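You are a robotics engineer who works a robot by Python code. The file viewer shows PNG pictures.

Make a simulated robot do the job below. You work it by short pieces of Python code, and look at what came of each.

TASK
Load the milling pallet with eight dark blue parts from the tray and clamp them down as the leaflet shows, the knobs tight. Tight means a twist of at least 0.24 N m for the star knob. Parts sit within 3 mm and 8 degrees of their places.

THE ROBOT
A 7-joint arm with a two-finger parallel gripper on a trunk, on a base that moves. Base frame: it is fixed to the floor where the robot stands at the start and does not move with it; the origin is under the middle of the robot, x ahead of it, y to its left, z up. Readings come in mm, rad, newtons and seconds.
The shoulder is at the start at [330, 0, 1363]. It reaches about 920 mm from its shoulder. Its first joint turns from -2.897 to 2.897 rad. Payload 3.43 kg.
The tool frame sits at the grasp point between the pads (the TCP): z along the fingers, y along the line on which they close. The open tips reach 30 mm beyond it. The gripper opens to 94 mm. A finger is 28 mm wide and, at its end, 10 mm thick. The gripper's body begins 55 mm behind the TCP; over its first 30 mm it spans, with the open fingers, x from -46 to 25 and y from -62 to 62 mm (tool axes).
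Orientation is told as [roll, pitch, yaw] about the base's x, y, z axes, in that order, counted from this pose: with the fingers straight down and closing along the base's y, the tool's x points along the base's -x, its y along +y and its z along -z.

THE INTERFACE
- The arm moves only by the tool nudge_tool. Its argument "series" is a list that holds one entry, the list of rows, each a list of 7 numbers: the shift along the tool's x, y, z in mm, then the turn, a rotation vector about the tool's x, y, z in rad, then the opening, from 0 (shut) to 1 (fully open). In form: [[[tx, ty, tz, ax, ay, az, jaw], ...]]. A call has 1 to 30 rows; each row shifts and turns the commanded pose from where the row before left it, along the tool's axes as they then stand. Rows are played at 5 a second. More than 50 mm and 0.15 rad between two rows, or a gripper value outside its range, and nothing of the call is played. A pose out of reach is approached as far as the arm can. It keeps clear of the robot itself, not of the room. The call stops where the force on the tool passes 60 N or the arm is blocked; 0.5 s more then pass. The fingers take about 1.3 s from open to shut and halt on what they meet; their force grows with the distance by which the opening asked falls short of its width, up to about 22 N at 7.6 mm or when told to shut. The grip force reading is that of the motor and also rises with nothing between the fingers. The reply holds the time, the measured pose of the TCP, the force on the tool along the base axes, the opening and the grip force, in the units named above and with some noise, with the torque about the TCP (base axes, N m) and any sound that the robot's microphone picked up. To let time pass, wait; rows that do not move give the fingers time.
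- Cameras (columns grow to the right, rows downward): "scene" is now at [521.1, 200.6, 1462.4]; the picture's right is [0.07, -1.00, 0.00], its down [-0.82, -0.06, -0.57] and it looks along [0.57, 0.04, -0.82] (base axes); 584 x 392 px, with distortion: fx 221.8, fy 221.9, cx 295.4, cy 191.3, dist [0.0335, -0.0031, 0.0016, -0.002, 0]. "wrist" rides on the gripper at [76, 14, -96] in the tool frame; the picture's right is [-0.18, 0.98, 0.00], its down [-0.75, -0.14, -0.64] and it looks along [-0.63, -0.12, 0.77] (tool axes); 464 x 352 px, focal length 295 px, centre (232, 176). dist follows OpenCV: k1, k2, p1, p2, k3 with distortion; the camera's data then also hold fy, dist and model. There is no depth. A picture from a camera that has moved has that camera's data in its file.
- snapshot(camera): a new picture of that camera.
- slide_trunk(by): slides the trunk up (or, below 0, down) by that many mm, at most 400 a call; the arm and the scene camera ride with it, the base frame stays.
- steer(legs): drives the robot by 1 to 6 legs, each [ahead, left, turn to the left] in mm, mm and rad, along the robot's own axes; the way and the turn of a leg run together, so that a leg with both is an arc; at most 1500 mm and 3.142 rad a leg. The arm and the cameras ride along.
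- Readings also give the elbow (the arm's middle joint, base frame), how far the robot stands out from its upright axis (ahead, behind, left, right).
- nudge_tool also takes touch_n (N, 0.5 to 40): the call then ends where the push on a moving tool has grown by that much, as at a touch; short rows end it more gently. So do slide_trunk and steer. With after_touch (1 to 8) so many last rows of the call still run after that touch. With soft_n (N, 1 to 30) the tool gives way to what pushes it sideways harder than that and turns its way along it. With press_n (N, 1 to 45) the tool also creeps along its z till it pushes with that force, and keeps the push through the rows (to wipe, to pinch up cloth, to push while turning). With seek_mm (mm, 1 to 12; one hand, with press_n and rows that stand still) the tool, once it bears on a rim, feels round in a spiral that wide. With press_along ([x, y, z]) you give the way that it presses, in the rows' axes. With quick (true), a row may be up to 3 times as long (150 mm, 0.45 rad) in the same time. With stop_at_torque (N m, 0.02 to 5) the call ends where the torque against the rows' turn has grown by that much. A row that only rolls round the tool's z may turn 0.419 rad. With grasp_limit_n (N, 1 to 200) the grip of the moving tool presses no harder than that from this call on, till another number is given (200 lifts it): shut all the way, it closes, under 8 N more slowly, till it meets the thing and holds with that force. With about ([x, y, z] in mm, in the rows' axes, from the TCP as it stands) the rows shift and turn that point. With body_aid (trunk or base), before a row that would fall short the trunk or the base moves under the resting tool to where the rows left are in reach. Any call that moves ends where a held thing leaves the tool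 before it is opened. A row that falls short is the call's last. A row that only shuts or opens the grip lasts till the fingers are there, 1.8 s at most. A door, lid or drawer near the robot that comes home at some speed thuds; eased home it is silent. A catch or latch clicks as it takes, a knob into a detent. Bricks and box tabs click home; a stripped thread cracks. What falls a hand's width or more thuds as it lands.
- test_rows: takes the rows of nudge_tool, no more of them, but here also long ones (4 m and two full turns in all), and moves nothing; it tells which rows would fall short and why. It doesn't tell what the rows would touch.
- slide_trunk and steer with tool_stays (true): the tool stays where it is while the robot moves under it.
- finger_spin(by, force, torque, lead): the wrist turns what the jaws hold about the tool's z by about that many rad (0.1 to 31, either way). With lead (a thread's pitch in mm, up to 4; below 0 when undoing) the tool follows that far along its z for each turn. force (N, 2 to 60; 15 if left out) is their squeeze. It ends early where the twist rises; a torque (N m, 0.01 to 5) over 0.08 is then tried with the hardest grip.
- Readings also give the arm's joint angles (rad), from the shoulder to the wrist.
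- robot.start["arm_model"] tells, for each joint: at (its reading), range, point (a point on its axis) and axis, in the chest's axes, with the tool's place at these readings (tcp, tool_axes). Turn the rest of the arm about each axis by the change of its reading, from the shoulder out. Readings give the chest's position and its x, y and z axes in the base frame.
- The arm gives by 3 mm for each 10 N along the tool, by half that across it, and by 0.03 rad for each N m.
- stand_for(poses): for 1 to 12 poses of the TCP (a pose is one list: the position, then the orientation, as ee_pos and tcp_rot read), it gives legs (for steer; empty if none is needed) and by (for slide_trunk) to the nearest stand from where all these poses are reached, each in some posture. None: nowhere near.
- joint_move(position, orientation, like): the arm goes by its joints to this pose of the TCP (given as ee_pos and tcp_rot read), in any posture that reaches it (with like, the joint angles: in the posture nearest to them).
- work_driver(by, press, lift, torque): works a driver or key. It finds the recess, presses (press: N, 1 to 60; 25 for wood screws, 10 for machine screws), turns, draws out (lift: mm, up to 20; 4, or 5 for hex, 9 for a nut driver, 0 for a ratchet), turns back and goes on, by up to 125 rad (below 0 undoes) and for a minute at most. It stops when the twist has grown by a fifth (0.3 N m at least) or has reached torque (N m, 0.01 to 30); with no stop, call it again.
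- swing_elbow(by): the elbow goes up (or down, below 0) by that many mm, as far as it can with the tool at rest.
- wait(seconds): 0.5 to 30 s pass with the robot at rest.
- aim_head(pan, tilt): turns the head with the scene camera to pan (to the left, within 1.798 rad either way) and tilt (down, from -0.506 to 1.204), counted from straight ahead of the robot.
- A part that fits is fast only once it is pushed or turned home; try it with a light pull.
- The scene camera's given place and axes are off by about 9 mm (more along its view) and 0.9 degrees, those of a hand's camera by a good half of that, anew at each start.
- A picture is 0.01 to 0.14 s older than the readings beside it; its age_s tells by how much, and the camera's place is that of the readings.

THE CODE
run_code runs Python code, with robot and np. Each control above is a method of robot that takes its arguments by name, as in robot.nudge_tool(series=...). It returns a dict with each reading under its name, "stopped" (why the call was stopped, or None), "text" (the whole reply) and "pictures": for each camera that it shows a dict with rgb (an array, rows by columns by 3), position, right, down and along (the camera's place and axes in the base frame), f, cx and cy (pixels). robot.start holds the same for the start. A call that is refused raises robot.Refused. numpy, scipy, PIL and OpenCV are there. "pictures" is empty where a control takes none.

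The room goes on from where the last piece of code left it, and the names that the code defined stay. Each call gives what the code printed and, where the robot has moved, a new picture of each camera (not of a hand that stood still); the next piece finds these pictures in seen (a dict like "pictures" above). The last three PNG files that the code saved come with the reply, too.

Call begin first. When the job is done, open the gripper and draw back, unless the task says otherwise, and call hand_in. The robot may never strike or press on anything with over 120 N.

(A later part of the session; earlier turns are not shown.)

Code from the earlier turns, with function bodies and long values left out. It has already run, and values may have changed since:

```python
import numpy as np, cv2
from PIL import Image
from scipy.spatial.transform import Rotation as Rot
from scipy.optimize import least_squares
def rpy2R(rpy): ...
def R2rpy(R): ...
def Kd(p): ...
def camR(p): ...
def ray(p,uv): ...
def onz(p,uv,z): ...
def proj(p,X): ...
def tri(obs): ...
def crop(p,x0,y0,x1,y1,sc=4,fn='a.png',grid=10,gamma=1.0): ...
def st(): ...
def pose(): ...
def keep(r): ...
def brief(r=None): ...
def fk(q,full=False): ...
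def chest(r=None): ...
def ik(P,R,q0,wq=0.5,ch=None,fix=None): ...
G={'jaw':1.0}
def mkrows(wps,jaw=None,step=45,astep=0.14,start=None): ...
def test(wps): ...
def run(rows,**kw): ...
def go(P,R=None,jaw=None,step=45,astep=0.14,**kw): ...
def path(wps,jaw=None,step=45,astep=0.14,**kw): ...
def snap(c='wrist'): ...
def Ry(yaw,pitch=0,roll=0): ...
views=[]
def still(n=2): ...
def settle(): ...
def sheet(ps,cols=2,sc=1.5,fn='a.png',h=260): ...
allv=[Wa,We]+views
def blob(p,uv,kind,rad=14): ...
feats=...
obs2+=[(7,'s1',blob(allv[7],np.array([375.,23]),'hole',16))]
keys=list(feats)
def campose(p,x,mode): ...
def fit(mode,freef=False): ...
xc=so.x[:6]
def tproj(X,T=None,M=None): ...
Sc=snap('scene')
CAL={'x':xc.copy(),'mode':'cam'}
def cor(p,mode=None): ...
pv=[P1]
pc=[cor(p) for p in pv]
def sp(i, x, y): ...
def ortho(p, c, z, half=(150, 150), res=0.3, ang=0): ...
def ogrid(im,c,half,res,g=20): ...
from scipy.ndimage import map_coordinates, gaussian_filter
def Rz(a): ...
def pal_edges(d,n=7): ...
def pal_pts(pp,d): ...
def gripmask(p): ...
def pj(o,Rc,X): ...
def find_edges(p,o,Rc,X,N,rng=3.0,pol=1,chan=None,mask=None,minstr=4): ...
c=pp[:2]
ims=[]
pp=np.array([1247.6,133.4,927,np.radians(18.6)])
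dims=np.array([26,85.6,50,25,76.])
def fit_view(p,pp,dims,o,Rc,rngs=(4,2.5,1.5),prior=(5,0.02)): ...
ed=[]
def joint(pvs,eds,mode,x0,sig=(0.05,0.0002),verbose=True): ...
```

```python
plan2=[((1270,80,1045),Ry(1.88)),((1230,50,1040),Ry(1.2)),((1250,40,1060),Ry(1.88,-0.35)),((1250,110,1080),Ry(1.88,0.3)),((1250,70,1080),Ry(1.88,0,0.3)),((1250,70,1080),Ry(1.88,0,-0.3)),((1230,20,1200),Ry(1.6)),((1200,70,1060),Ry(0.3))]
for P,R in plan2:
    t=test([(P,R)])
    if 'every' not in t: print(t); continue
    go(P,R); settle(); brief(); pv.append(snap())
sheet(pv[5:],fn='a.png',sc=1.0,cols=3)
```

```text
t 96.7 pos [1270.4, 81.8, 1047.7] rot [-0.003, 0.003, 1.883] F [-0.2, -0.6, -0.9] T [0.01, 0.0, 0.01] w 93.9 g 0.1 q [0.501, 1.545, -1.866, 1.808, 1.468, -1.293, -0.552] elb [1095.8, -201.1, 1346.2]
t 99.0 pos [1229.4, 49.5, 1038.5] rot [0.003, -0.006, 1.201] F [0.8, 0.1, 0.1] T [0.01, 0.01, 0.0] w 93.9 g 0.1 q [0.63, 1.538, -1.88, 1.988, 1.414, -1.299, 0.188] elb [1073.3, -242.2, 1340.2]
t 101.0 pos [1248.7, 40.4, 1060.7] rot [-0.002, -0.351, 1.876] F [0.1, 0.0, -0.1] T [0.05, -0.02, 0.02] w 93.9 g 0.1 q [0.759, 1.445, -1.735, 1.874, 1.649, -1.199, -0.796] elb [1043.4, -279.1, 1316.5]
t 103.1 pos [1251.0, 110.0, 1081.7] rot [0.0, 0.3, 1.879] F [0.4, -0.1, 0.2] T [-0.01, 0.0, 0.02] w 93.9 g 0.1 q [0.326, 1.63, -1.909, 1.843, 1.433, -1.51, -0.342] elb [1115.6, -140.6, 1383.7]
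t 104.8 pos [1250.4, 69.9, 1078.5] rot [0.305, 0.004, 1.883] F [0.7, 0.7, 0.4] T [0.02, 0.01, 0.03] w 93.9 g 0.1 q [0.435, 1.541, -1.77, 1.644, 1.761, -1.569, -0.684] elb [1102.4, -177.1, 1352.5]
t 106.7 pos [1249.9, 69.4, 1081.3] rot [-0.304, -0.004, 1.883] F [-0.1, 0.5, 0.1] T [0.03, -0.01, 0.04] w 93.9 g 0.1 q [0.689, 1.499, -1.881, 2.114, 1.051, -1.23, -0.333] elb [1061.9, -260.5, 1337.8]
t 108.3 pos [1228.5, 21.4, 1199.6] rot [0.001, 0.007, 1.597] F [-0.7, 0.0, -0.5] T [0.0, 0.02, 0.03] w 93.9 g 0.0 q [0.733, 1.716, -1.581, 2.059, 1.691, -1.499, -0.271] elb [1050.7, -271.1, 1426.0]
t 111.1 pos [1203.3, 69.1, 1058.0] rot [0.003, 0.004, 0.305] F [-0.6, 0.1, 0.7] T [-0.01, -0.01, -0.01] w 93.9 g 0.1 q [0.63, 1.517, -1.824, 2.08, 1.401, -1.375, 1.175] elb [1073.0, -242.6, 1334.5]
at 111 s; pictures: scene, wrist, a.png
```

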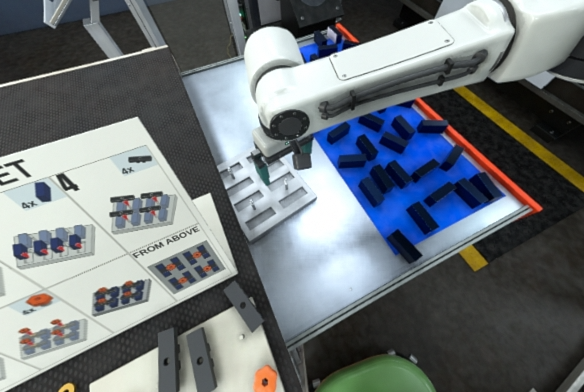

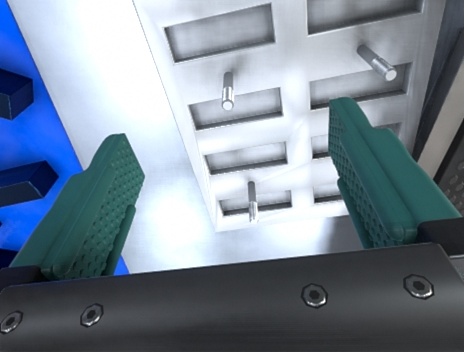

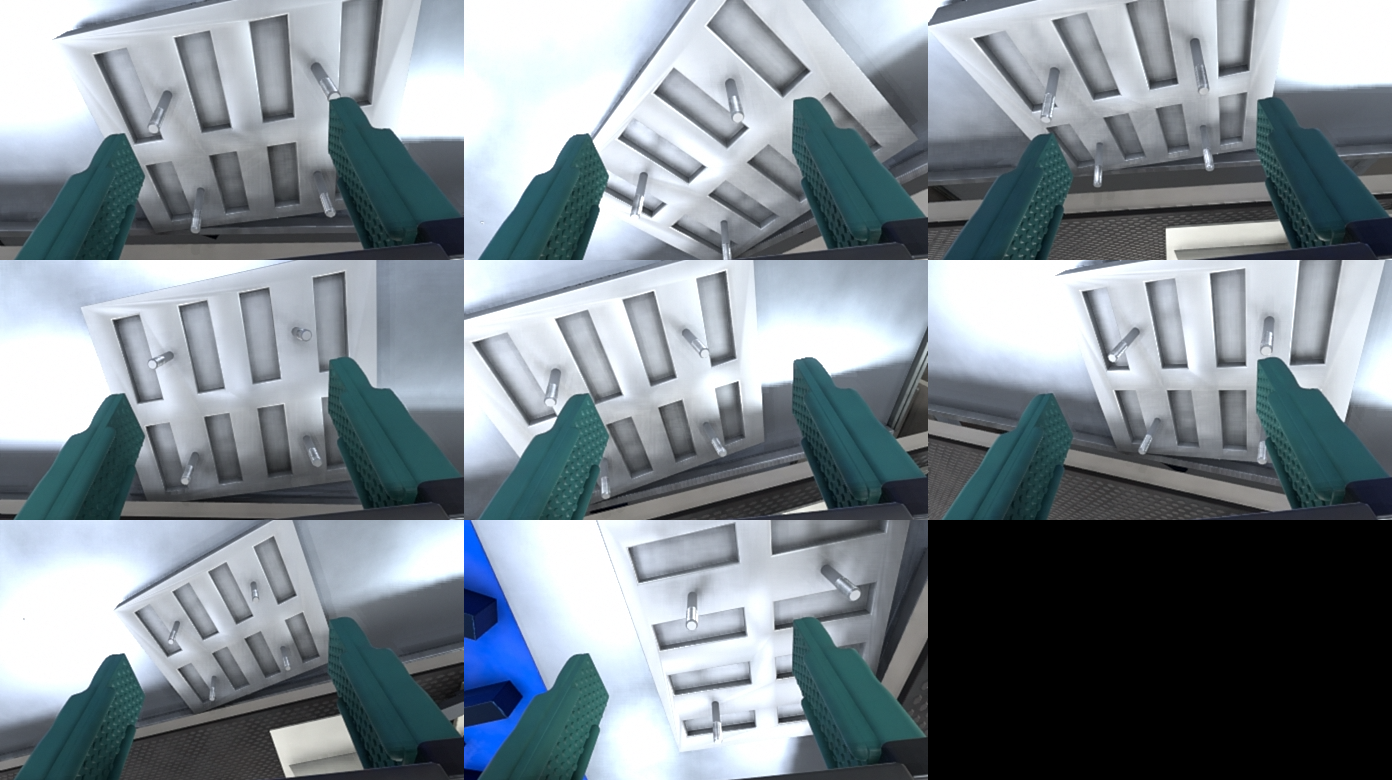

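```python
xj=joint(pv[:5],ed,'cam',np.r_[xc,pp,dims],(0.7,0.002),False)
CAL['x']=xj[:6]; pp=xj[6:10]; dims=xj[10:15]
ed=[]
for p in pv:
    q=cor(p); cpo,E_,m,x=fit_view(q,pp,dims,q['position'],camR(q)); ed.append((cpo,E_)); print(len(E_[0]),round(m,2),x)
res={}
for m in('cam','ee'):
    res[m,0]=joint(pv,ed,m,np.r_[xj[:6],pp,dims]); res[m,1]=joint(pv,ed,m,np.r_[xj[:6],pp,dims],(0.7,0.002))
for p in pv: print(p['R'].T@(p['position']-p['P']), Rot.from_matrix(p['R'].T@camR(p)).as_rotvec().round(4))
```

```text
139 0.08 [ 0.817 -0.126  0.622  0.001  0.002  0.001]
146 0.09 [ 0.279 -0.547 -0.303 -0.003  0.001  0.001]
134 0.15 [ 0.416  0.787  1.053  0.003 -0.004 -0.002]
136 0.2 [-0.075 -0.243  0.3    0.002  0.003  0.   ]
140 0.13 [-0.298 -0.947 -0.982 -0.002 -0.003 -0.001]
131 0.13 [-0.153 -0.201  0.177 -0.001 -0.003  0.   ]
122 0.1 [-0.616  0.138  0.666  0.003 -0.007 -0.002]
141 0.12 [-0.661  1.212 -0.18  -0.001 -0.004 -0.002]
141 0.16 [ 1.472 -1.201  0.477 -0.001  0.003  0.002]
136 0.12 [-0.146 -0.051 -0.537 -0.005 -0.001  0.   ]
129 0.08 [ 0.839  0.77   0.725  0.004 -0.001  0.001]
155 0.08 [ 2.07  -0.426  0.844  0.001  0.003  0.001]
111 0.2 [-0.877  0.958 -0.785 -0.002 -0.003 -0.003]
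cam cost 586.6 he [ 1.843 -0.496  1.207  0.012  0.002 -0.008] pal [1246.121  134.422  925.328    0.324] dims [25.965 85.943 49.94  25.276 75.967]
cam cost 327.6 he [ 1.828 -1.784  2.153  0.011  0.002 -0.005] pal [1245.866  134.097  924.765    0.322] dims [25.879 85.672 49.835 25.182 75.957]
[[ 0.39  -0.259  0.134 -0.662  0.441  0.575]
 [-0.245 -0.184 -0.093  1.003  2.082  0.452]
 [ 0.45  -0.098  0.417 -1.741 -0.652  0.331]
 [-0.188  0.304  0.191  1.187  1.562  1.657]
 [-0.574 -0.192 -0.74   0.232  0.433 -0.329]
 [-0.294 -0.015  0.159  0.634 -0.039 -0.92 ]
 [ 0.023 -0.399  0.352 -2.455 -1.196 -1.419]
 [-0.136  0.39  -0.218  0.179  0.441 -0.799]
 [-0.032 -0.26   0.249  0.029  0.714  0.518]
 [ 0.335  0.535 -0.278  1.748 -0.257 -1.285]
 [-0.085  0.067  0.05  -0.501  1.289 -1.233]
 [ 0.502 -0.355  0.338 -0.669  0.132  0.82 ]
 [-0.137  0.468 -0.558 -1.067 -0.679  1.071]]
ee cost 808.2 he [ 3.159 -5.33   0.337  0.007 -0.005 -0.007] pal [1246.883  134.07   919.336    0.32 ] dims [26.398 87.294 50.651 25.646 77.191]
ee cost 334.3 he [ 2.095 -4.153  2.353  0.011  0.001 -0.005] pal [1245.963  133.848  920.729    0.321] dims [26.054 86.25  50.173 25.352 76.475]
[[ 0.893  0.469  0.494  1.453 -0.467 -1.326]
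 [ 0.539  0.453  0.113  0.975  0.426  1.327]
 [ 0.391  0.502 -0.136 -0.816 -0.038  2.097]
 [ 0.052 -0.064 -0.603  0.338  1.645  0.026]
 [ 0.185  0.272  1.191  2.061  0.831 -1.747]
 [-0.983 -0.587 -1.356 -0.62   0.549 -0.414]
 [-0.389  0.529  0.805 -1.928  1.047 -0.051]
 [ 0.118 -0.263  0.143 -0.251  0.51  -0.481]
 [ 0.256 -0.13  -0.333 -0.343  0.472  1.154]
 [-0.742 -0.264 -0.19   1.077  0.73  -0.352]
 [-0.24  -0.207 -0.729 -1.359  0.694  0.383]
 [ 0.515 -0.369  0.719  0.586 -0.985  0.239]
 [-0.586 -0.341 -0.116 -0.728  0.406 -1.376]]
[ 74.664  13.431 -97.01 ] [-0.505 -0.611  1.678]
[ 75.452  12.839 -97.225] [-0.503 -0.607  1.676]
[ 76.127  14.723 -95.547] [-0.508 -0.609  1.674]
[ 76.566  14.437 -95.443] [-0.505 -0.611  1.677]
[ 76.718  12.945 -98.751] [-0.505 -0.61   1.677]
[ 76.966  15.427 -95.216] [-0.505 -0.609  1.676]
[ 75.321  15.164 -97.709] [-0.506 -0.605  1.676]
[ 75.882  13.984 -96.927] [-0.506 -0.608  1.676]
[ 77.31   13.837 -96.148] [-0.505 -0.608  1.675]
[ 77.113  16.875 -96.058] [-0.505 -0.61   1.675]
[ 76.617  14.171 -95.739] [-0.504 -0.61   1.674]
[ 76.504  15.188 -95.852] [-0.505 -0.614  1.675]
[ 77.406  13.74  -97.25 ] [-0.506 -0.607  1.679]
at 111 s; pictures: none, as the robot has not moved
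```

```python
allp=pv+views
T0=np.mean([p['R'].T@(p['position']-p['P']) for p in allp],0); M0=Rot.from_matrix([p['R'].T@camR(p) for p in allp]).mean().as_matrix(); print(T0,Rot.from_matrix(M0).as_rotvec())
fo=[(93.9,-1,1,(123.6,132.6)),(93.9,-1,-1,(143.6,176)),(93.9,1,1,(329.6,99.2)),(93.9,1,-1,(327.8,152)),(71,-1,1,(146.6,129)),(71,-1,-1,(165,173)),(71,1,1,(302.8,103.7)),(71,1,-1,(303.5,155.5))]
def joint2(wf=1/0.4,sig=(0.35,0.001)):
    n=len(pv); nk=len(keys)
    def f(x):
        X,N=pal_pts(x[6:10],x[10:15]); res=[]
        for j,(p,(cpo,(I,U,Nn))) in enumerate(zip(pv,ed)):
            d=x[15+6*j:21+6*j]; o,Rc=campose(p,x,'cam'); o=o+d[:3]; Rc=Rot.from_rotvec(d[3:]).as_matrix()@Rc
            res.append(((pj(o,Rc,X[I])-U)*Nn).sum(1))
        r_=np.concatenate(res); rr=np.sign(r_)*np.sqrt(np.log1p((r_/.3)**2))
        D=x[15:15+6*n].reshape(-1,6); K=x[15+6*n:15+6*n+3*nk].reshape(-1,3); hw,zt,dy=x[-3:]
        rk=[(pj(*campose(allv[i],x,'cam'),K[keys.index(k)])-c)/0.6 for i,k,c in obs2]
        T=T0+M0@x[:3]; M=M0@Rot.from_rotvec(x[3:6]).as_matrix()
        rf=[(pj(T,M,np.array([sx*hw,sy*(w/2+dy),zt]))-uv)*wf for w,sy,sx,uv in fo]
        return np.r_[rr,(D[:,:3]/sig[0]).ravel(),(D[:,3:]/sig[1]).ravel(),x[:3]/6,x[3:6]/0.012,np.ravel(rk),np.ravel(rf)]
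    x0=np.r_[res['cam',1],np.concatenate([feats[k][1] for k in keys]),14,29,1]
    so=least_squares(f,x0,x_scale='jac'); x=so.x
    print('he',x[:3],x[3:6]*1e3,'pal',x[6:10],'dims',x[10:15],'fing',x[-3:],so.fun[-16:]/wf)
    print('T',T0+M0@x[:3]); return x
xa=joint2(1e-2); xb=joint2()
print(xb[15+6*len(pv):-3].reshape(-1,3))
```

```text
[ 76.538  14.675 -96.5  ] [-0.506 -0.609  1.676]
he [ 1.093 -1.687  1.902] [10.83   3.504 -8.981] pal [1246.153  134.151  924.69     0.326] dims [25.919 85.8   49.9   25.22  76.053] fing [13.843 26.877  0.729] [-0.168 -0.186  0.827  0.831 -0.244  0.452 -0.216 -0.782 -0.139 -0.25   0.077  0.943  0.026  0.173  0.676 -1.008]
T [ 76.408  15.763 -93.959]
he [ 1.011 -1.602  1.973] [ 10.902   4.435 -10.471] pal [1246.036  134.194  924.784    0.328] dims [25.909 85.766 49.879 25.21  76.022] fing [13.825 26.733  0.676] [-0.256 -0.367  0.666  0.696 -0.233  0.61  -0.303 -0.643 -0.176 -0.399 -0.042  0.835  0.011  0.289  0.565 -0.902]
T [ 76.314  15.662 -93.959]
[[ 808.908  264.023 1012.576]
 [ 933.064  492.322 1001.038]
 [ 908.244  286.655 1027.679]
 [ 922.618  334.355 1027.737]
 [ 856.801  195.992 1036.406]
 [ 862.896  401.361 1036.529]
 [ 963.146  211.039 1027.008]]
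at 111 s; pictures: none, as the robot has not moved
```

```python
CAL['x']=xb[:6].copy(); pp=xb[6:10].copy(); dims=xb[10:15].copy(); pp0=pp.copy()
Tc=T0+M0@CAL['x'][:3]; Mc=M0@Rot.from_rotvec(CAL['x'][3:6]).as_matrix()
def tp(p=None):
    p=p or snap(); p=p.get('raw',p); R=camR(p)@M0.T; return p['position']-R@T0,R
def fine(P,R,tol=0.3,atol=0.003,n=5,verbose=False,**kw):
    P=np.array(P,float)
    for i in range(n+1):
        p=snap(); Pn,Rn=tp(p); e=P-Pn; a=Rot.from_matrix(Rn.T@R).as_rotvec()
        if verbose: print('  err',e.round(2),(a*1e3).round(1),'ee',(P-p['P']).round(2))
        if (np.linalg.norm(e)<tol and np.linalg.norm(a)<atol) or i==n: break
        rows=mkrows([(P,R)],start=(Pn,Rn))+[[0,0,0,0,0,0,G['jaw']]]*2
        r=run(rows,**kw)
        if r.get('stopped'): break
    return cor(p),e,a
def PW(u,v,z=0,pp_=None):
    q=pp if pp_ is None else pp_
    return q[:3]+Rz(q[3])@np.array([u,v,z],float)
tgt=PW(86,-50,70); Rt=Ry(pp[3]+np.pi/2)
go((1270,70,1060),Rt,jaw=0.0); still(2)
p,e,a=fine(tgt+[0,0,35],Rt,verbose=True)
p,e,a=fine(tgt+[3,2,35],Rt,verbose=True)
brief()
```

```text
err [ 74.34  44.02 -31.89] [-1.3  3.3 -6.7] ee [ 75.45  44.42 -31.52]
  err [-0.07  0.05  1.68] [-1.5 -2.8  0.9] ee [ 0.75 -0.38  0.58]
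  err [ 1.17 -1.3  -1.5 ] [-5.3 -2.6  0.7] ee [ 1.25 -0.28 -1.72]
  err [-1.15  0.42 -0.38] [3.8 1.6 2.4] ee [-1.25 -0.18  0.08]
  err [0.41 0.1  1.39] [4.6 2.1 1.9] ee [-0.65 -0.58 -0.02]
  err [ 0.63 -0.78 -1.64] [-1.3 -1.3  1.4] ee [-0.15 -0.18 -0.22]
  err [ 3.63  1.22 -1.64] [-1.3 -1.3  1.4] ee [ 2.85  1.82 -0.22]
  err [-0.86  1.69  0.73] [-2.  -1.1  2.4] ee [-0.85  2.82 -0.82]
  err [ 1.    0.23 -0.83] [-1.6 -1.4 -7.6] ee [ 0.85 -1.28 -1.42]
  err [-0.36 -1.12  0.84] [-3.  -2.6  0.2] ee [-0.25 -0.08  0.68]
  err [-1.4   0.36 -0.35] [ 6.2  2.8 -0.4] ee [ 0.35  0.52 -1.22]
  err [ 1.11 -1.07  0.39] [-3.  -2.   0.9] ee [ 2.05  0.42 -0.12]
t 122.3 pos [1344.5, 116.1, 1029.9] rot [-0.001, 0.003, 1.901] F [-0.1, 0.4, -0.6] T [-0.03, 0.0, 0.01] w 0.1 g 15.1 q [0.29, 1.518, -1.85, 1.403, 1.562, -1.286, -0.771] elb [1116.9, -123.8, 1327.7]
at 122 s; pictures: scene, wrist
```

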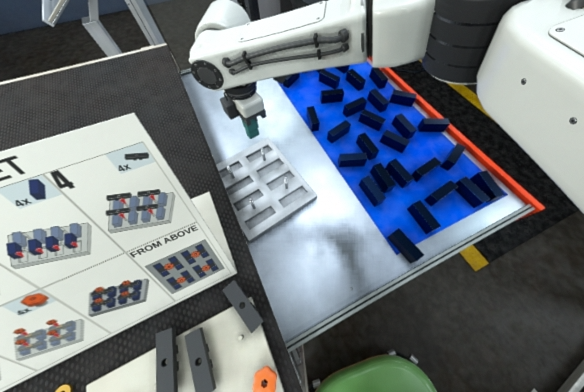

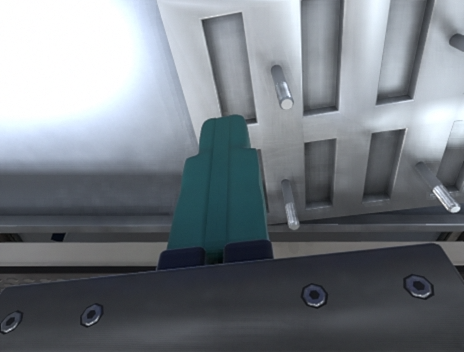

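```python
Rt=Ry(pp[3]+np.pi/2); go(PW(0,-40,100),Rt,jaw=1.0); still(3)
def vis_pose(p,prior=(5,0.02)):
    q=cor(p); (o,Rc),E_,m,x=fit_view(q,pp,dims,q['position'],camR(q),prior=prior)
    R=Rc@Mc.T; return o-R@Tc,R
def rec():
    p=snap(); Pv,Rv=vis_pose(p); Pc,Rc=tp(p); c,C=chest(); Pf,Rf=fk(st()['joint angles'])
    k=np.array([0,0,60.])
    return dict(v=Pv+Rv@k,c=Pc+Rc@k,e=p['P']+p['R']@k,f=C@(Pf+Rf@k)+c,Rv=Rv,Rc=Rc,Re=p['R'],ch=c)
logs=[rec()];cmd=[np.zeros(3)]
for d in [(0.3,0,0),(0.3,0,0),(0.3,0,0),(1,0,0),(1,0,0),(-1,0,0),(-1,0,0),(0,1,0),(0,1,0),(0,-1,0),(0,0,5),(0,0,5),(0,0,-5),(0,0,-5),(0,0,0)]:
    run([list(d)+[0,0,0,1.0]]+[[0,0,0,0,0,0,1.0]]*2); logs.append(rec()); cmd.append(cmd[-1]+np.array(d))
for L_,cm in zip(logs,cmd):
    f=lambda k:(Rt.T@(L_[k]-logs[0]['v'])-cm).round(1)
    g=lambda k:(1e3*Rot.from_matrix(Rt.T@L_[k]).as_rotvec()).round(0)
    print(cm.round(1),'vis',f('v'),'cam',f('c'),'ee',f('e'),'fk',f('f'),g('Rv'),g('Rc'),g('Re'))
```

```text
[0. 0. 0.] vis [0. 0. 0.] cam [ 0.2 -1.4  1. ] ee [ 1.1 -0.3  0.4] fk [ 0.   0.6 -0.6] [ 5. -4.  0.] [ 3. -3. -3.] [ 4. -1. -1.]
[0.3 0.  0. ] vis [-0.8  0.6  0.4] cam [-0.7  0.5 -0.4] ee [1.1 0.2 0.7] fk [-0.7  0.7 -0.7] [ 5. -4. -0.] [ 4. -0.  0.] [ 4. -1. -1.]
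[0.6 0.  0. ] vis [-1.   1.1 -0.3] cam [-0.7  0.6  0.3] ee [-0.9  1.  -0.6] fk [-0.7  1.8 -0.6] [ 5. -3.  0.] [ 3. -3.  1.] [ 4. -1. -1.]
[0.9 0.  0. ] vis [-1.4  1.1 -0.3] cam [-1.1  0.6  0.3] ee [-1.2  1.  -0.6] fk [-1.   1.8 -0.7] [ 5. -4.  0.] [ 3. -3.  1.] [ 4. -1. -1.]
[1.9 0.  0. ] vis [-1.5  1.5  0.2] cam [-1.3  1.2  0.9] ee [-0.6  0.6 -0.2] fk [-1.7  1.7 -0.7] [ 4. -4. -0.] [ 4. -1. -1.] [ 4. -1. -1.]
[2.9 0.  0. ] vis [-1.5  1.7  0.1] cam [-2.   1.   0.8] ee [-1.6  0.5 -0.8] fk [-1.2  2.3 -0.7] [ 5. -4.  0.] [ 4. -4. -1.] [ 4. -1. -1.]
[1.9 0.  0. ] vis [-1.8  1.7  0.4] cam [-2.3  1.8  1.2] ee [-1.9  1.8  1.1] fk [-1.2  1.4 -0.8] [ 5. -5. -0.] [ 5. -2. -2.] [ 4. -1. -1.]
[0.9 0.  0. ] vis [-1.6  0.8 -0.1] cam [-0.9  0.8  0.4] ee [-0.7  0.8 -0.9] fk [-1.5  1.8 -0.3] [ 5. -4. -0.] [ 3. -2. -1.] [ 4. -1. -1.]
[0.9 1.  0. ] vis [-1.5  0.8 -0.3] cam [-0.7  0.5  0.1] ee [-1.3  0.5 -0.4] fk [-1.2  0.7 -1.2] [ 5. -2.  0.] [ 4. -2. -0.] [ 4. -1. -1.]
[0.9 2.  0. ] vis [-1.1  1.   0.1] cam [-1.4  0.5  0.6] ee [-0.7  0.8 -0.1] fk [-0.2  1.  -0.9] [ 4. -3.  0.] [ 4. -3.  1.] [ 4. -1. -1.]
[0.9 1.  0. ] vis [-0.5  1.  -0.5] cam [-0.3 -0.3 -0.5] ee [ 0.1 -0.2 -1.6] fk [-0.3  1.5 -1.2] [ 4. -5. -0.] [ 4.  0. -0.] [ 4. -1. -1.]
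[0.9 1.  5. ] vis [-1.3  0.7  0.2] cam [-1.5  0.7  1. ] ee [-0.7  0.1  0.1] fk [-1.   1.7  0.1] [ 5. -4. -0.] [ 4. -2. -2.] [ 4. -1. -1.]
[ 0.9  1.  10. ] vis [-1.6  0.8  0.1] cam [-1.   1.1 -0. ] ee [-0.2  0.4  1.3] fk [-1.2  1.1 -0.6] [ 5. -3. -0.] [ 3. -2. -1.] [ 4. -1. -1.]
[0.9 1.  5. ] vis [-2.2  1.6  0.6] cam [-1.7  1.3  0.8] ee [-1.2  1.4  0.3] fk [-2.1  2.5  0.3] [ 5. -3.  0.] [ 4. -2.  0.] [ 4. -1. -1.]
[0.9 1.  0. ] vis [-2.1  1.4  0. ] cam [-1.3  0.1  0.6] ee [-1.7  0.8  1.1] fk [-1.   1.3 -1. ] [ 5. -2.  1.] [ 2. -2. -0.] [ 4. -1. -1.]
[0.9 1.  0. ] vis [-2.2  1.3  0.1] cam [-1.4  0.   0.7] ee [-1.8  0.8  1.1] fk [-1.   1.3 -1. ] [ 5. -2.  0.] [ 2. -2. -0.] [ 4. -1. -1.]
at 135 s; pictures: scene, wrist
```

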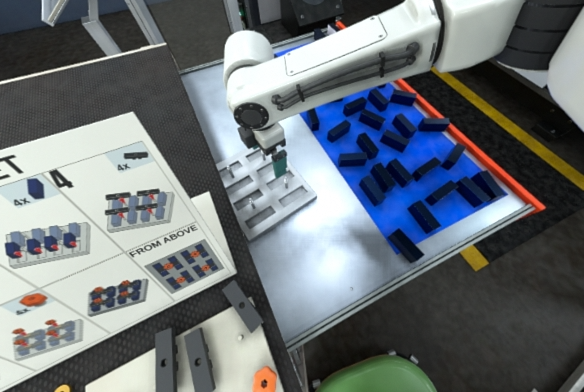

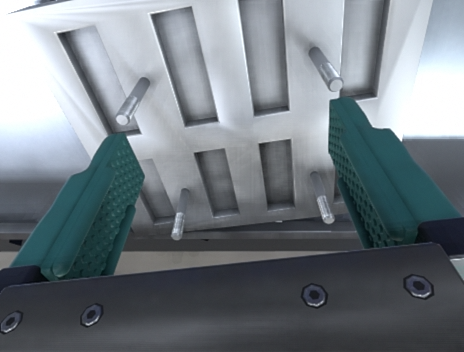

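```python
def est(p=None):
    p=p or snap(); p=p.get('raw',p); Pc,Rc=tp(p)
    R=Rot.from_matrix([p['R'],p['R'],Rc]).mean().as_matrix()
    return 0.55*Pc+0.45*p['P'],R
def Z(): return [0,0,0,0,0,0,G['jaw']]
def rel(d,R=None,hold=1,step=45,**kw):
    P,Rn=pose(); rows=mkrows([(P+np.array(d,float),R)],step=step)+[Z()]*hold
    return run(rows,**kw)
def goe(P,R,hold=1,step=45,**kw):
    rows=mkrows([(P,R)],start=est(),step=step)+[Z()]*hold; return run(rows,**kw)
def jaw(j,n=1,**kw):
    G['jaw']=j; return run([Z()]*n,**kw)
jaw(0.02,2); goe(PW(0,-45,50),Rt); print(est()[0])
r=rel([0,0,-30],hold=0,step=3,touch_n=3); print(r['text'])
r=keep(robot.wait(seconds=0.5)); print(r['wrist_force'],est()[0],pp[2])
p=snap(); Pv,Rv=vis_pose(p); print('vis',Pv)
rel([0,0,15]); brief()
```

```text
[1261.139   92.711  977.06 ]
STOPPED: stopped in row 9: the force on the tool changed by as much as was asked; the commanded pose now lies on the row's line, as far along as the tool got
t: 141.0
ee_pos: [1260.0, 90.8, 954.5]
tcp_rot: [-0.002, -0.001, 1.899]
wrist_force: [-1.1, -0.1, 2.2]
ft_torque: [-0.04, 0.01, 0.01]
width: 2.1
grip_force: 0.2
joint angles: [0.445, 1.428, -2.0, 1.717, 1.349, -1.171, -0.545]
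elbow: [1096.0, -179.5, 1295.3]
joints allow a turn about the tool's z of: [4.189, -2.443]
trunk travel left (down, up): [-558.0, 52.0]
robot x, y, heading: [419.1, -58.6, 0.005]
stands out: [893.0, 450.0, 342.0, 347.0]
chest position: [751.1, -55.8, 1363.2]
chest axes: [[1.0, 0.0056, -0.0002], [-0.0056, 1.0, 0.0], [0.0002, 0.0, 1.0]]
head pan, tilt: [-0.302, 1.1]
stopped in row 9: the force on the tool changed by as much as was asked; the commanded pose now lies on the row's line, as far along as the tool got
[-0.9, 0.5, 1.4] [1259.88    91.822  954.47 ] 924.7836508803313
vis [1259.487   92.256  954.054]
t 142.1 pos [1260.6, 92.9, 968.0] rot [-0.004, -0.001, 1.899] F [-0.2, -0.5, 0.1] T [-0.02, 0.02, 0.02] w 1.7 g 0.2 q [0.454, 1.447, -1.981, 1.742, 1.365, -1.189, -0.539] elb [1096.0, -183.4, 1303.5]
at 142 s; pictures: scene, wrist
```

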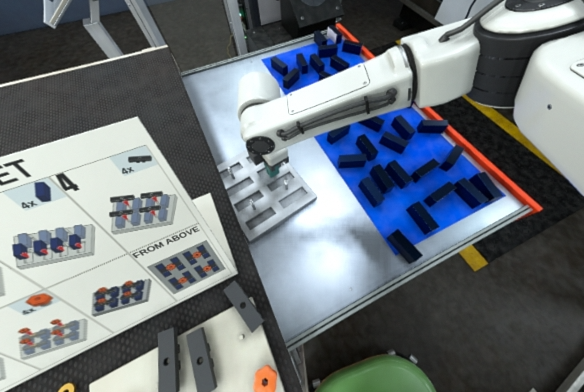

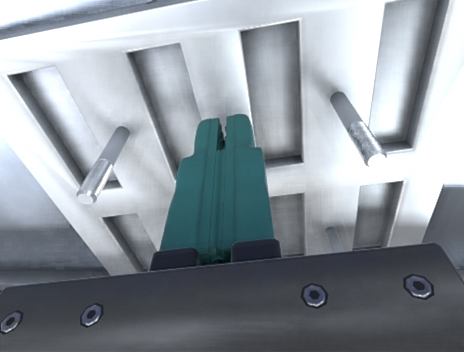

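```python
jaw(0.0); path([(PW(0,-45,100),Rt),(PW(86,-66,100),Rt)]); still(2)
goe(PW(86,-66,45),Rt)
p=snap(); Pv,Rv=vis_pose(p); loc=Rz(pp[3]).T@(Pv-pp[:3]); print('local',loc)
d=Rz(pp[3])@(np.array([86,-66,loc[2]])-loc); rel(d)
r=rel([0,0,24.5-loc[2]],hold=0,step=4,touch_n=4); brief()
pk=snap()
```

```text
local [ 84.306 -65.746  45.53 ]
t 148.4 pos [1346.7, 98.5, 947.6] rot [0.0, -0.001, 1.9] F [0.1, 0.1, 0.3] T [0.0, 0.0, 0.0] w 0.0 g 17.1 q [0.276, 1.344, -1.888, 1.264, 1.44, -1.204, -0.845] elb [1106.2, -115.8, 1273.7]
at 148 s; pictures: scene, wrist
```

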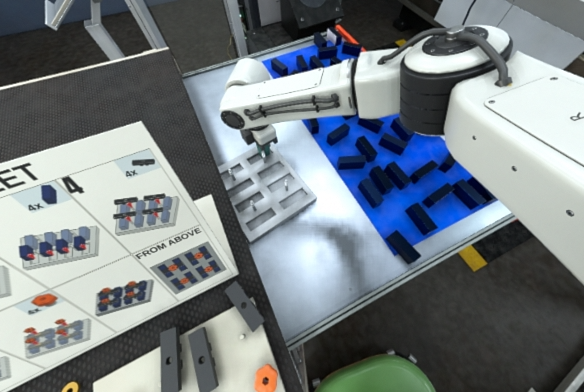

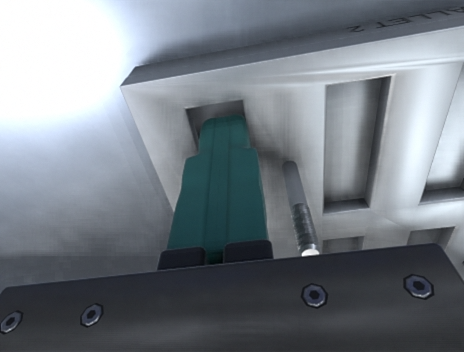

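```python
dv=Rz(pp[3])@np.array([0,-1.,0])
for i in range(3):
    r=rel(dv*7,hold=0,step=2,touch_n=25); brief()
    if r.get('stopped'): break
```

```text
t 149.7 pos [1350.1, 91.4, 946.1] rot [0.0, -0.001, 1.9] F [-0.2, 0.3, -0.4] T [0.03, 0.01, -0.04] w 0.0 g 17.8 q [0.281, 1.344, -1.885, 1.251, 1.442, -1.204, -0.862] elb [1105.9, -119.8, 1273.8]
t 150.8 pos [1350.0, 90.2, 948.2] rot [-0.001, -0.008, 1.9] F [-3.7, 9.4, 2.4] T [0.25, 0.07, -0.06] w 0.0 g 17.1 q [0.29, 1.342, -1.88, 1.253, 1.445, -1.204, -0.874] elb [1106.2, -123.2, 1275.9]
t 152.0 pos [1352.7, 83.0, 948.4] rot [-0.001, -0.012, 1.901] F [-3.6, 7.9, 2.5] T [0.19, 0.11, -0.06] w 0.0 g 17.2 q [0.3, 1.34, -1.874, 1.25, 1.449, -1.206, -0.892] elb [1105.0, -126.0, 1274.9]
at 152 s; pictures: scene, wrist
```

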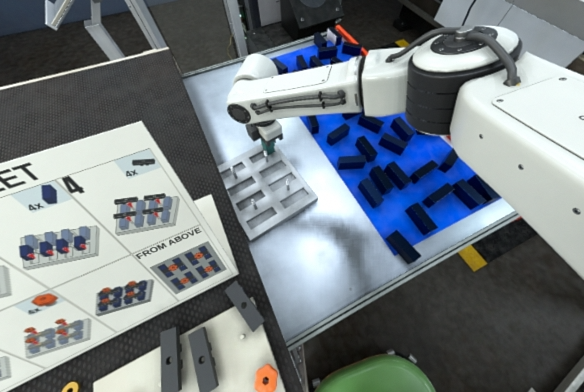

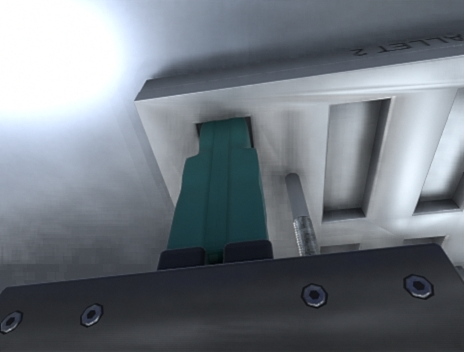

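```python
dn=np.array([np.sin(0.16),-np.cos(0.16),0])
r=rel(dn*22,hold=0,step=2,touch_n=20); brief()
rel(-dn*4); rel([0,0,75]); 
def fit_pallet(ps,guess,rngs=(5,3,2,1.5),freez=False,search=None):
    qs=[cor(p) for p in ps]; x=np.array(guess,float)
    if search:
        gs=[]
        for q in qs:
            g=gaussian_filter(q['rgb'].astype(float).mean(2),1.0); gs.append((g,gripmask(q)))
        best=None
        for da in np.arange(-search[1],search[1]+1e-6,0.015):
            X,N=pal_pts(x+[0,0,0,da],dims)
            for dx in np.arange(-search[0],search[0]+.1,1.5):
                for dy in np.arange(-search[0],search[0]+.1,1.5):
                    sc=0
                    for q,(g,m) in zip(qs,gs):
                        Rc=camR(q); a=pj(q['position'],Rc,X+[dx,dy,0]+1.5*N); b=pj(q['position'],Rc,X+[dx,dy,0]-1.5*N)
                        ok=(a[:,0]>3)&(a[:,0]<460)&(a[:,1]>3)&(a[:,1]<300); a=a[ok].round().astype(int); b=np.clip(b[ok].round().astype(int),0,[463,351])
                        sc+=(np.clip(g[a[:,1],a[:,0]]-g[b[:,1],b[:,0]],-20,20)*~m[a[:,1],a[:,0]]).sum()
                    if best is None or sc>best[0]: best=(sc,x+[dx,dy,0,da])
        x=best[1]
    z0=x[2]
    for rg in rngs:
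        X,N=pal_pts(x,dims); Es=[find_edges(q,q['position'],camR(q),X,N,rg) for q in qs]
        def f(x):
            X,N=pal_pts(x,dims)
            return np.r_[np.concatenate([((pj(q['position'],camR(q),X[I])-U)*Nn).sum(1) for q,(I,U,Nn) in zip(qs,Es)]),(x[2]-z0)*(0.01 if freez else 100)]
        so=least_squares(f,x,loss='cauchy',f_scale=0.4,x_scale=[1,1,1,.01]); x=so.x
    return x,len(so.fun),np.median(np.abs(so.fun))
go((1265,50,1075),Ry(1.8),jaw=1.0); still(3); p=snap()
x,n,m=fit_pallet([p],pp+[14,-19,0,-0.11],search=(14,0.08)); print(x,n,m,x-pp0,np.degrees(x[3])); pp=x
```

```text
t 154.6 pos [1356.4, 61.5, 949.4] rot [-0.003, -0.013, 1.902] F [-3.0, 8.7, 1.7] T [0.19, 0.09, -0.06] w 0.0 g 16.9 q [0.333, 1.349, -1.894, 1.255, 1.459, -1.19, -0.92] elb [1104.0, -138.3, 1280.4]
[1255.369  113.813  924.783    0.229] 145 0.30667241622675506 [  9.333 -20.381  -0.001  -0.098] 13.139817895218213
at 158 s; pictures: scene, wrist
```

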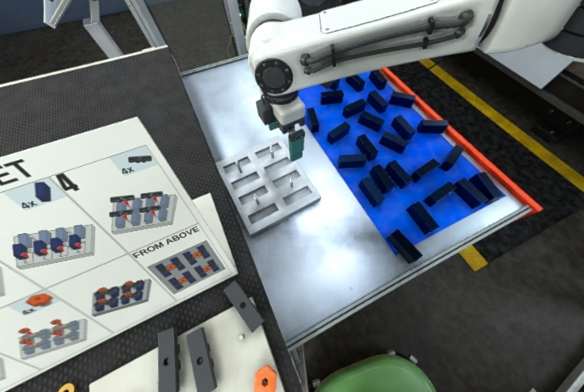

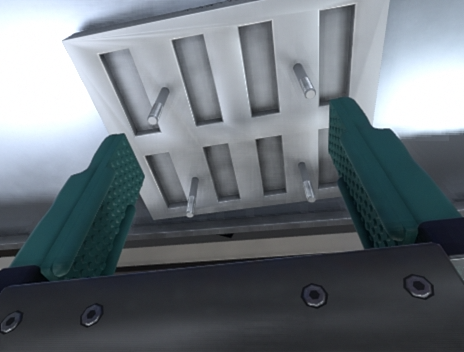

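```python
Rt=Ry(pp[3]+np.pi/2); jaw(0.0,2)
goe(PW(26,-66,100),Rt); goe(PW(26,-66,45),Rt,hold=2)
p=snap(); Pv,Rv=vis_pose(p); loc=Rz(pp[3]).T@(Pv-pp[:3]); print('local',loc)
d=Rz(pp[3])@(np.array([26,-66,loc[2]])-loc); rel(d)
r=rel([0,0,23.5-loc[2]],hold=0,step=4,touch_n=4); brief()
if not r.get('stopped'):
    r=rel(dn*32,hold=0,step=2,touch_n=22); brief()
    rel(-dn*5)
rel([0,0,78])
go((1262,30,1075),Ry(1.76),jaw=1.0); still(3); p=snap()
x,n,m=fit_pallet([p],pp+[4,-19,0,-0.03],search=(9,0.06)); print(x,n,m,x-pp0,np.linalg.norm((x-pp0)[:2]),np.degrees(x[3])); pp=x
```

```text
local [ 26.738 -66.023  45.529]
t 163.6 pos [1296.8, 55.4, 947.3] rot [0.001, -0.002, 1.803] F [-0.3, 0.3, -0.6] T [0.02, -0.01, -0.01] w 0.0 g 17.6 q [0.482, 1.368, -1.946, 1.585, 1.351, -1.206, -0.616] elb [1089.2, -189.5, 1278.9]
t 167.2 pos [1299.9, 29.0, 949.4] rot [0.001, -0.011, 1.799] F [-4.0, 10.4, 2.3] T [0.24, 0.07, -0.01] w 0.0 g 17.0 q [0.538, 1.368, -1.944, 1.592, 1.353, -1.203, -0.661] elb [1078.1, -210.2, 1278.8]
[1260.292   96.365  924.783    0.199] 147 0.3510594279719472 [ 14.256 -37.83   -0.001  -0.128] 40.4268364377007 11.415479670293537
at 171 s; pictures: scene, wrist
```

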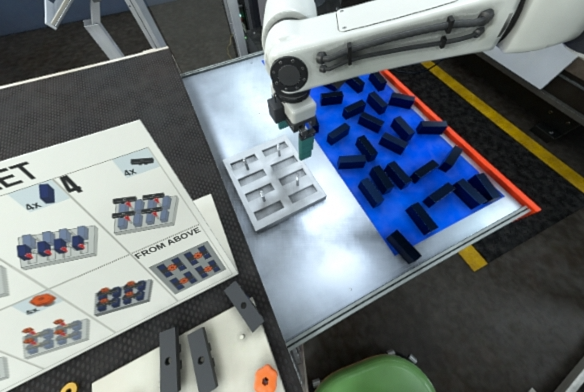

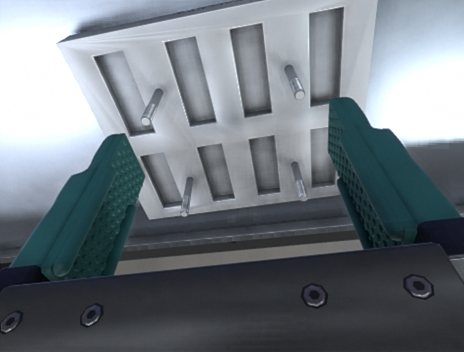

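```python
pv2=[p]
for P,R in [((1240,50,1060),Ry(1.2)),((1290,60,1060),Ry(2.3))]:
    go(P,R); still(2); pv2.append(snap())
x,n,m=fit_pallet(pv2,pp,freez=True); print(x,n,m); pp=x
tv=[]
for P,R in [((1300,-170,1110),Ry(1.0)),((1300,-200,1110),Ry(0)),((1200,-170,1110),Ry(0)),((1200,-300,1110),Ry(0)),((1100,-300,1110),Ry(0)),((1100,-170,1110),Ry(0)),((1020,-220,1110),Ry(0))]:
    t=test([(P,R)])
    if 'every' not in t: print(t); continue
    go(P,R); still(2); brief(); tv.append(snap())
sheet(tv,fn='a.png',sc=1.1,cols=3)
```

```text
[1259.797   96.685  924.408    0.2  ] 402 0.24817907109525225
t 178.0 pos [1299.7, -170.7, 1108.4] rot [0.001, -0.005, 1.006] F [-0.1, 0.3, -0.3] T [-0.04, 0.01, 0.02] w 93.7 g 0.0 q [0.937, 1.637, -1.761, 1.744, 1.606, -1.367, -0.204] elb [1000.7, -331.8, 1376.2]
t 180.5 pos [1300.0, -200.7, 1109.6] rot [-0.004, 0.001, -0.003] F [0.8, 0.3, -0.4] T [-0.02, 0.0, 0.0] w 93.7 g 0.0 q [0.972, 1.567, -1.772, 1.702, 1.538, -1.375, 0.742] elb [991.7, -338.8, 1379.9]
t 182.0 pos [1200.8, -170.5, 1110.0] rot [-0.005, 0.003, -0.001] F [0.0, -0.3, 0.6] T [0.01, 0.03, 0.03] w 93.7 g 0.1 q [1.157, 1.567, -1.791, 2.117, 1.45, -1.389, 0.979] elb [937.3, -380.9, 1380.1]
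t 183.6 pos [1199.9, -299.3, 1109.7] rot [0.006, -0.001, -0.002] F [-0.6, -0.1, -0.3] T [-0.01, -0.01, -0.01] w 93.7 g 0.1 q [1.326, 1.55, -1.782, 1.934, 1.478, -1.377, 0.625] elb [879.0, -406.8, 1383.0]
t 185.1 pos [1098.6, -300.1, 1108.5] rot [0.006, -0.001, -0.002] F [0.2, 0.7, 0.0] T [-0.01, 0.0, -0.05] w 93.7 g 0.0 q [1.583, 1.553, -1.819, 2.248, 1.403, -1.384, 0.688] elb [785.0, -426.8, 1382.1]
t 186.7 pos [1101.3, -170.7, 1113.4] rot [-0.004, 0.002, 0.007] F [-1.0, 0.6, 0.3] T [0.0, 0.0, 0.02] w 93.7 g 0.1 q [1.379, 1.518, -1.813, 2.44, 1.349, -1.459, 1.077] elb [860.4, -414.3, 1365.5]
would fall short: row 1 (row 1: joint 4, 6 at its end (1 is at the shoulder); short by 24.0 mm and 0.0 rad; another posture of the arm reaches the last pose; with body_aid the robot looks for a place from which the rows are in reach)
at 187 s; pictures: scene, wrist, a.png
```

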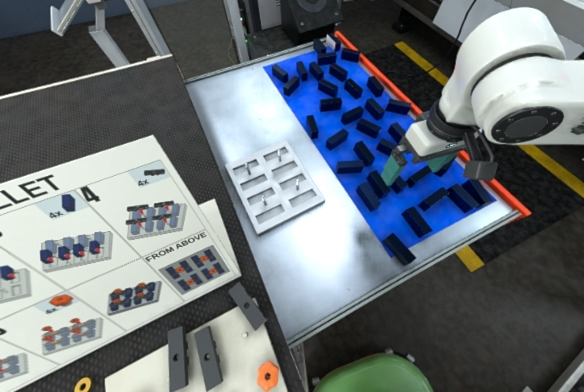

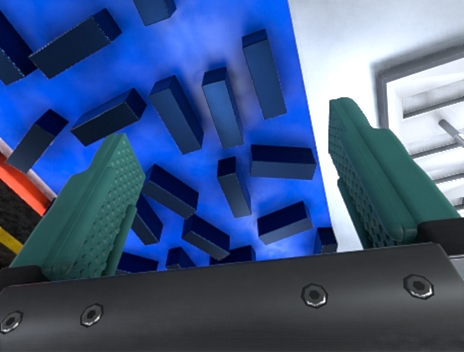

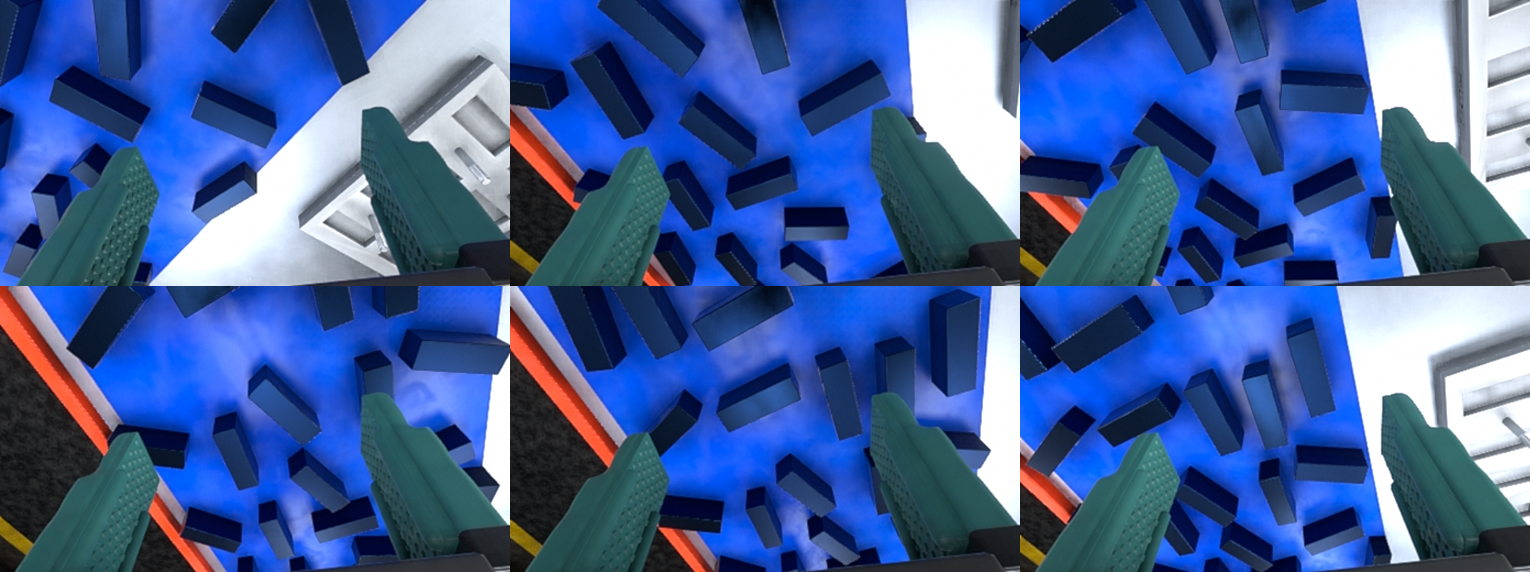

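```python
tc=[cor(p) for p in tv]
print(tri([(tc[2],((1280-1020)/1.1,110/1.1)),(tc[5],((1297-1020)/1.1,(479-286)/1.1))]))
c=(1230,-260);half=(260,200);rs=0.5
def maskedortho(p,z):
    q=dict(p); im=p['rgb'].copy(); im=(255*(im/255.)**0.6).astype(np.uint8); im[gripmask(p)]=0; q['rgb']=im; return ortho(q,c,z,half,rs)
os_=[maskedortho(p,938) for p in tc]
best=np.full(os_[0].shape[:2],1e9); mos=np.zeros_like(os_[0])
yy,xx=np.mgrid[:mos.shape[0],:mos.shape[1]]; XX=c[0]+half[0]-(yy+.5)*rs; YY=c[1]+half[1]-(xx+.5)*rs
for p,o in zip(tc,os_):
    d=np.hypot(XX-p['position'][0],YY-p['position'][1]); ok=cv2.erode((o.sum(2)>10).astype(np.uint8),np.ones((7,7)))>0; ok&=d<best
    mos[ok]=o[ok]; best[ok]=d[ok]
Ssurv=snap('scene')
Image.fromarray(np.hstack([ogrid(mos,c,half,rs),ogrid(ortho(Sc,c,938,half,rs),c,half,rs)])).save('a.png')
```

```text
(array([1248.679, -172.61 ,  932.655]), [array([ 1.2, -0.3]), array([-1. ,  0.2])])
at 187 s; pictures: a.png
```

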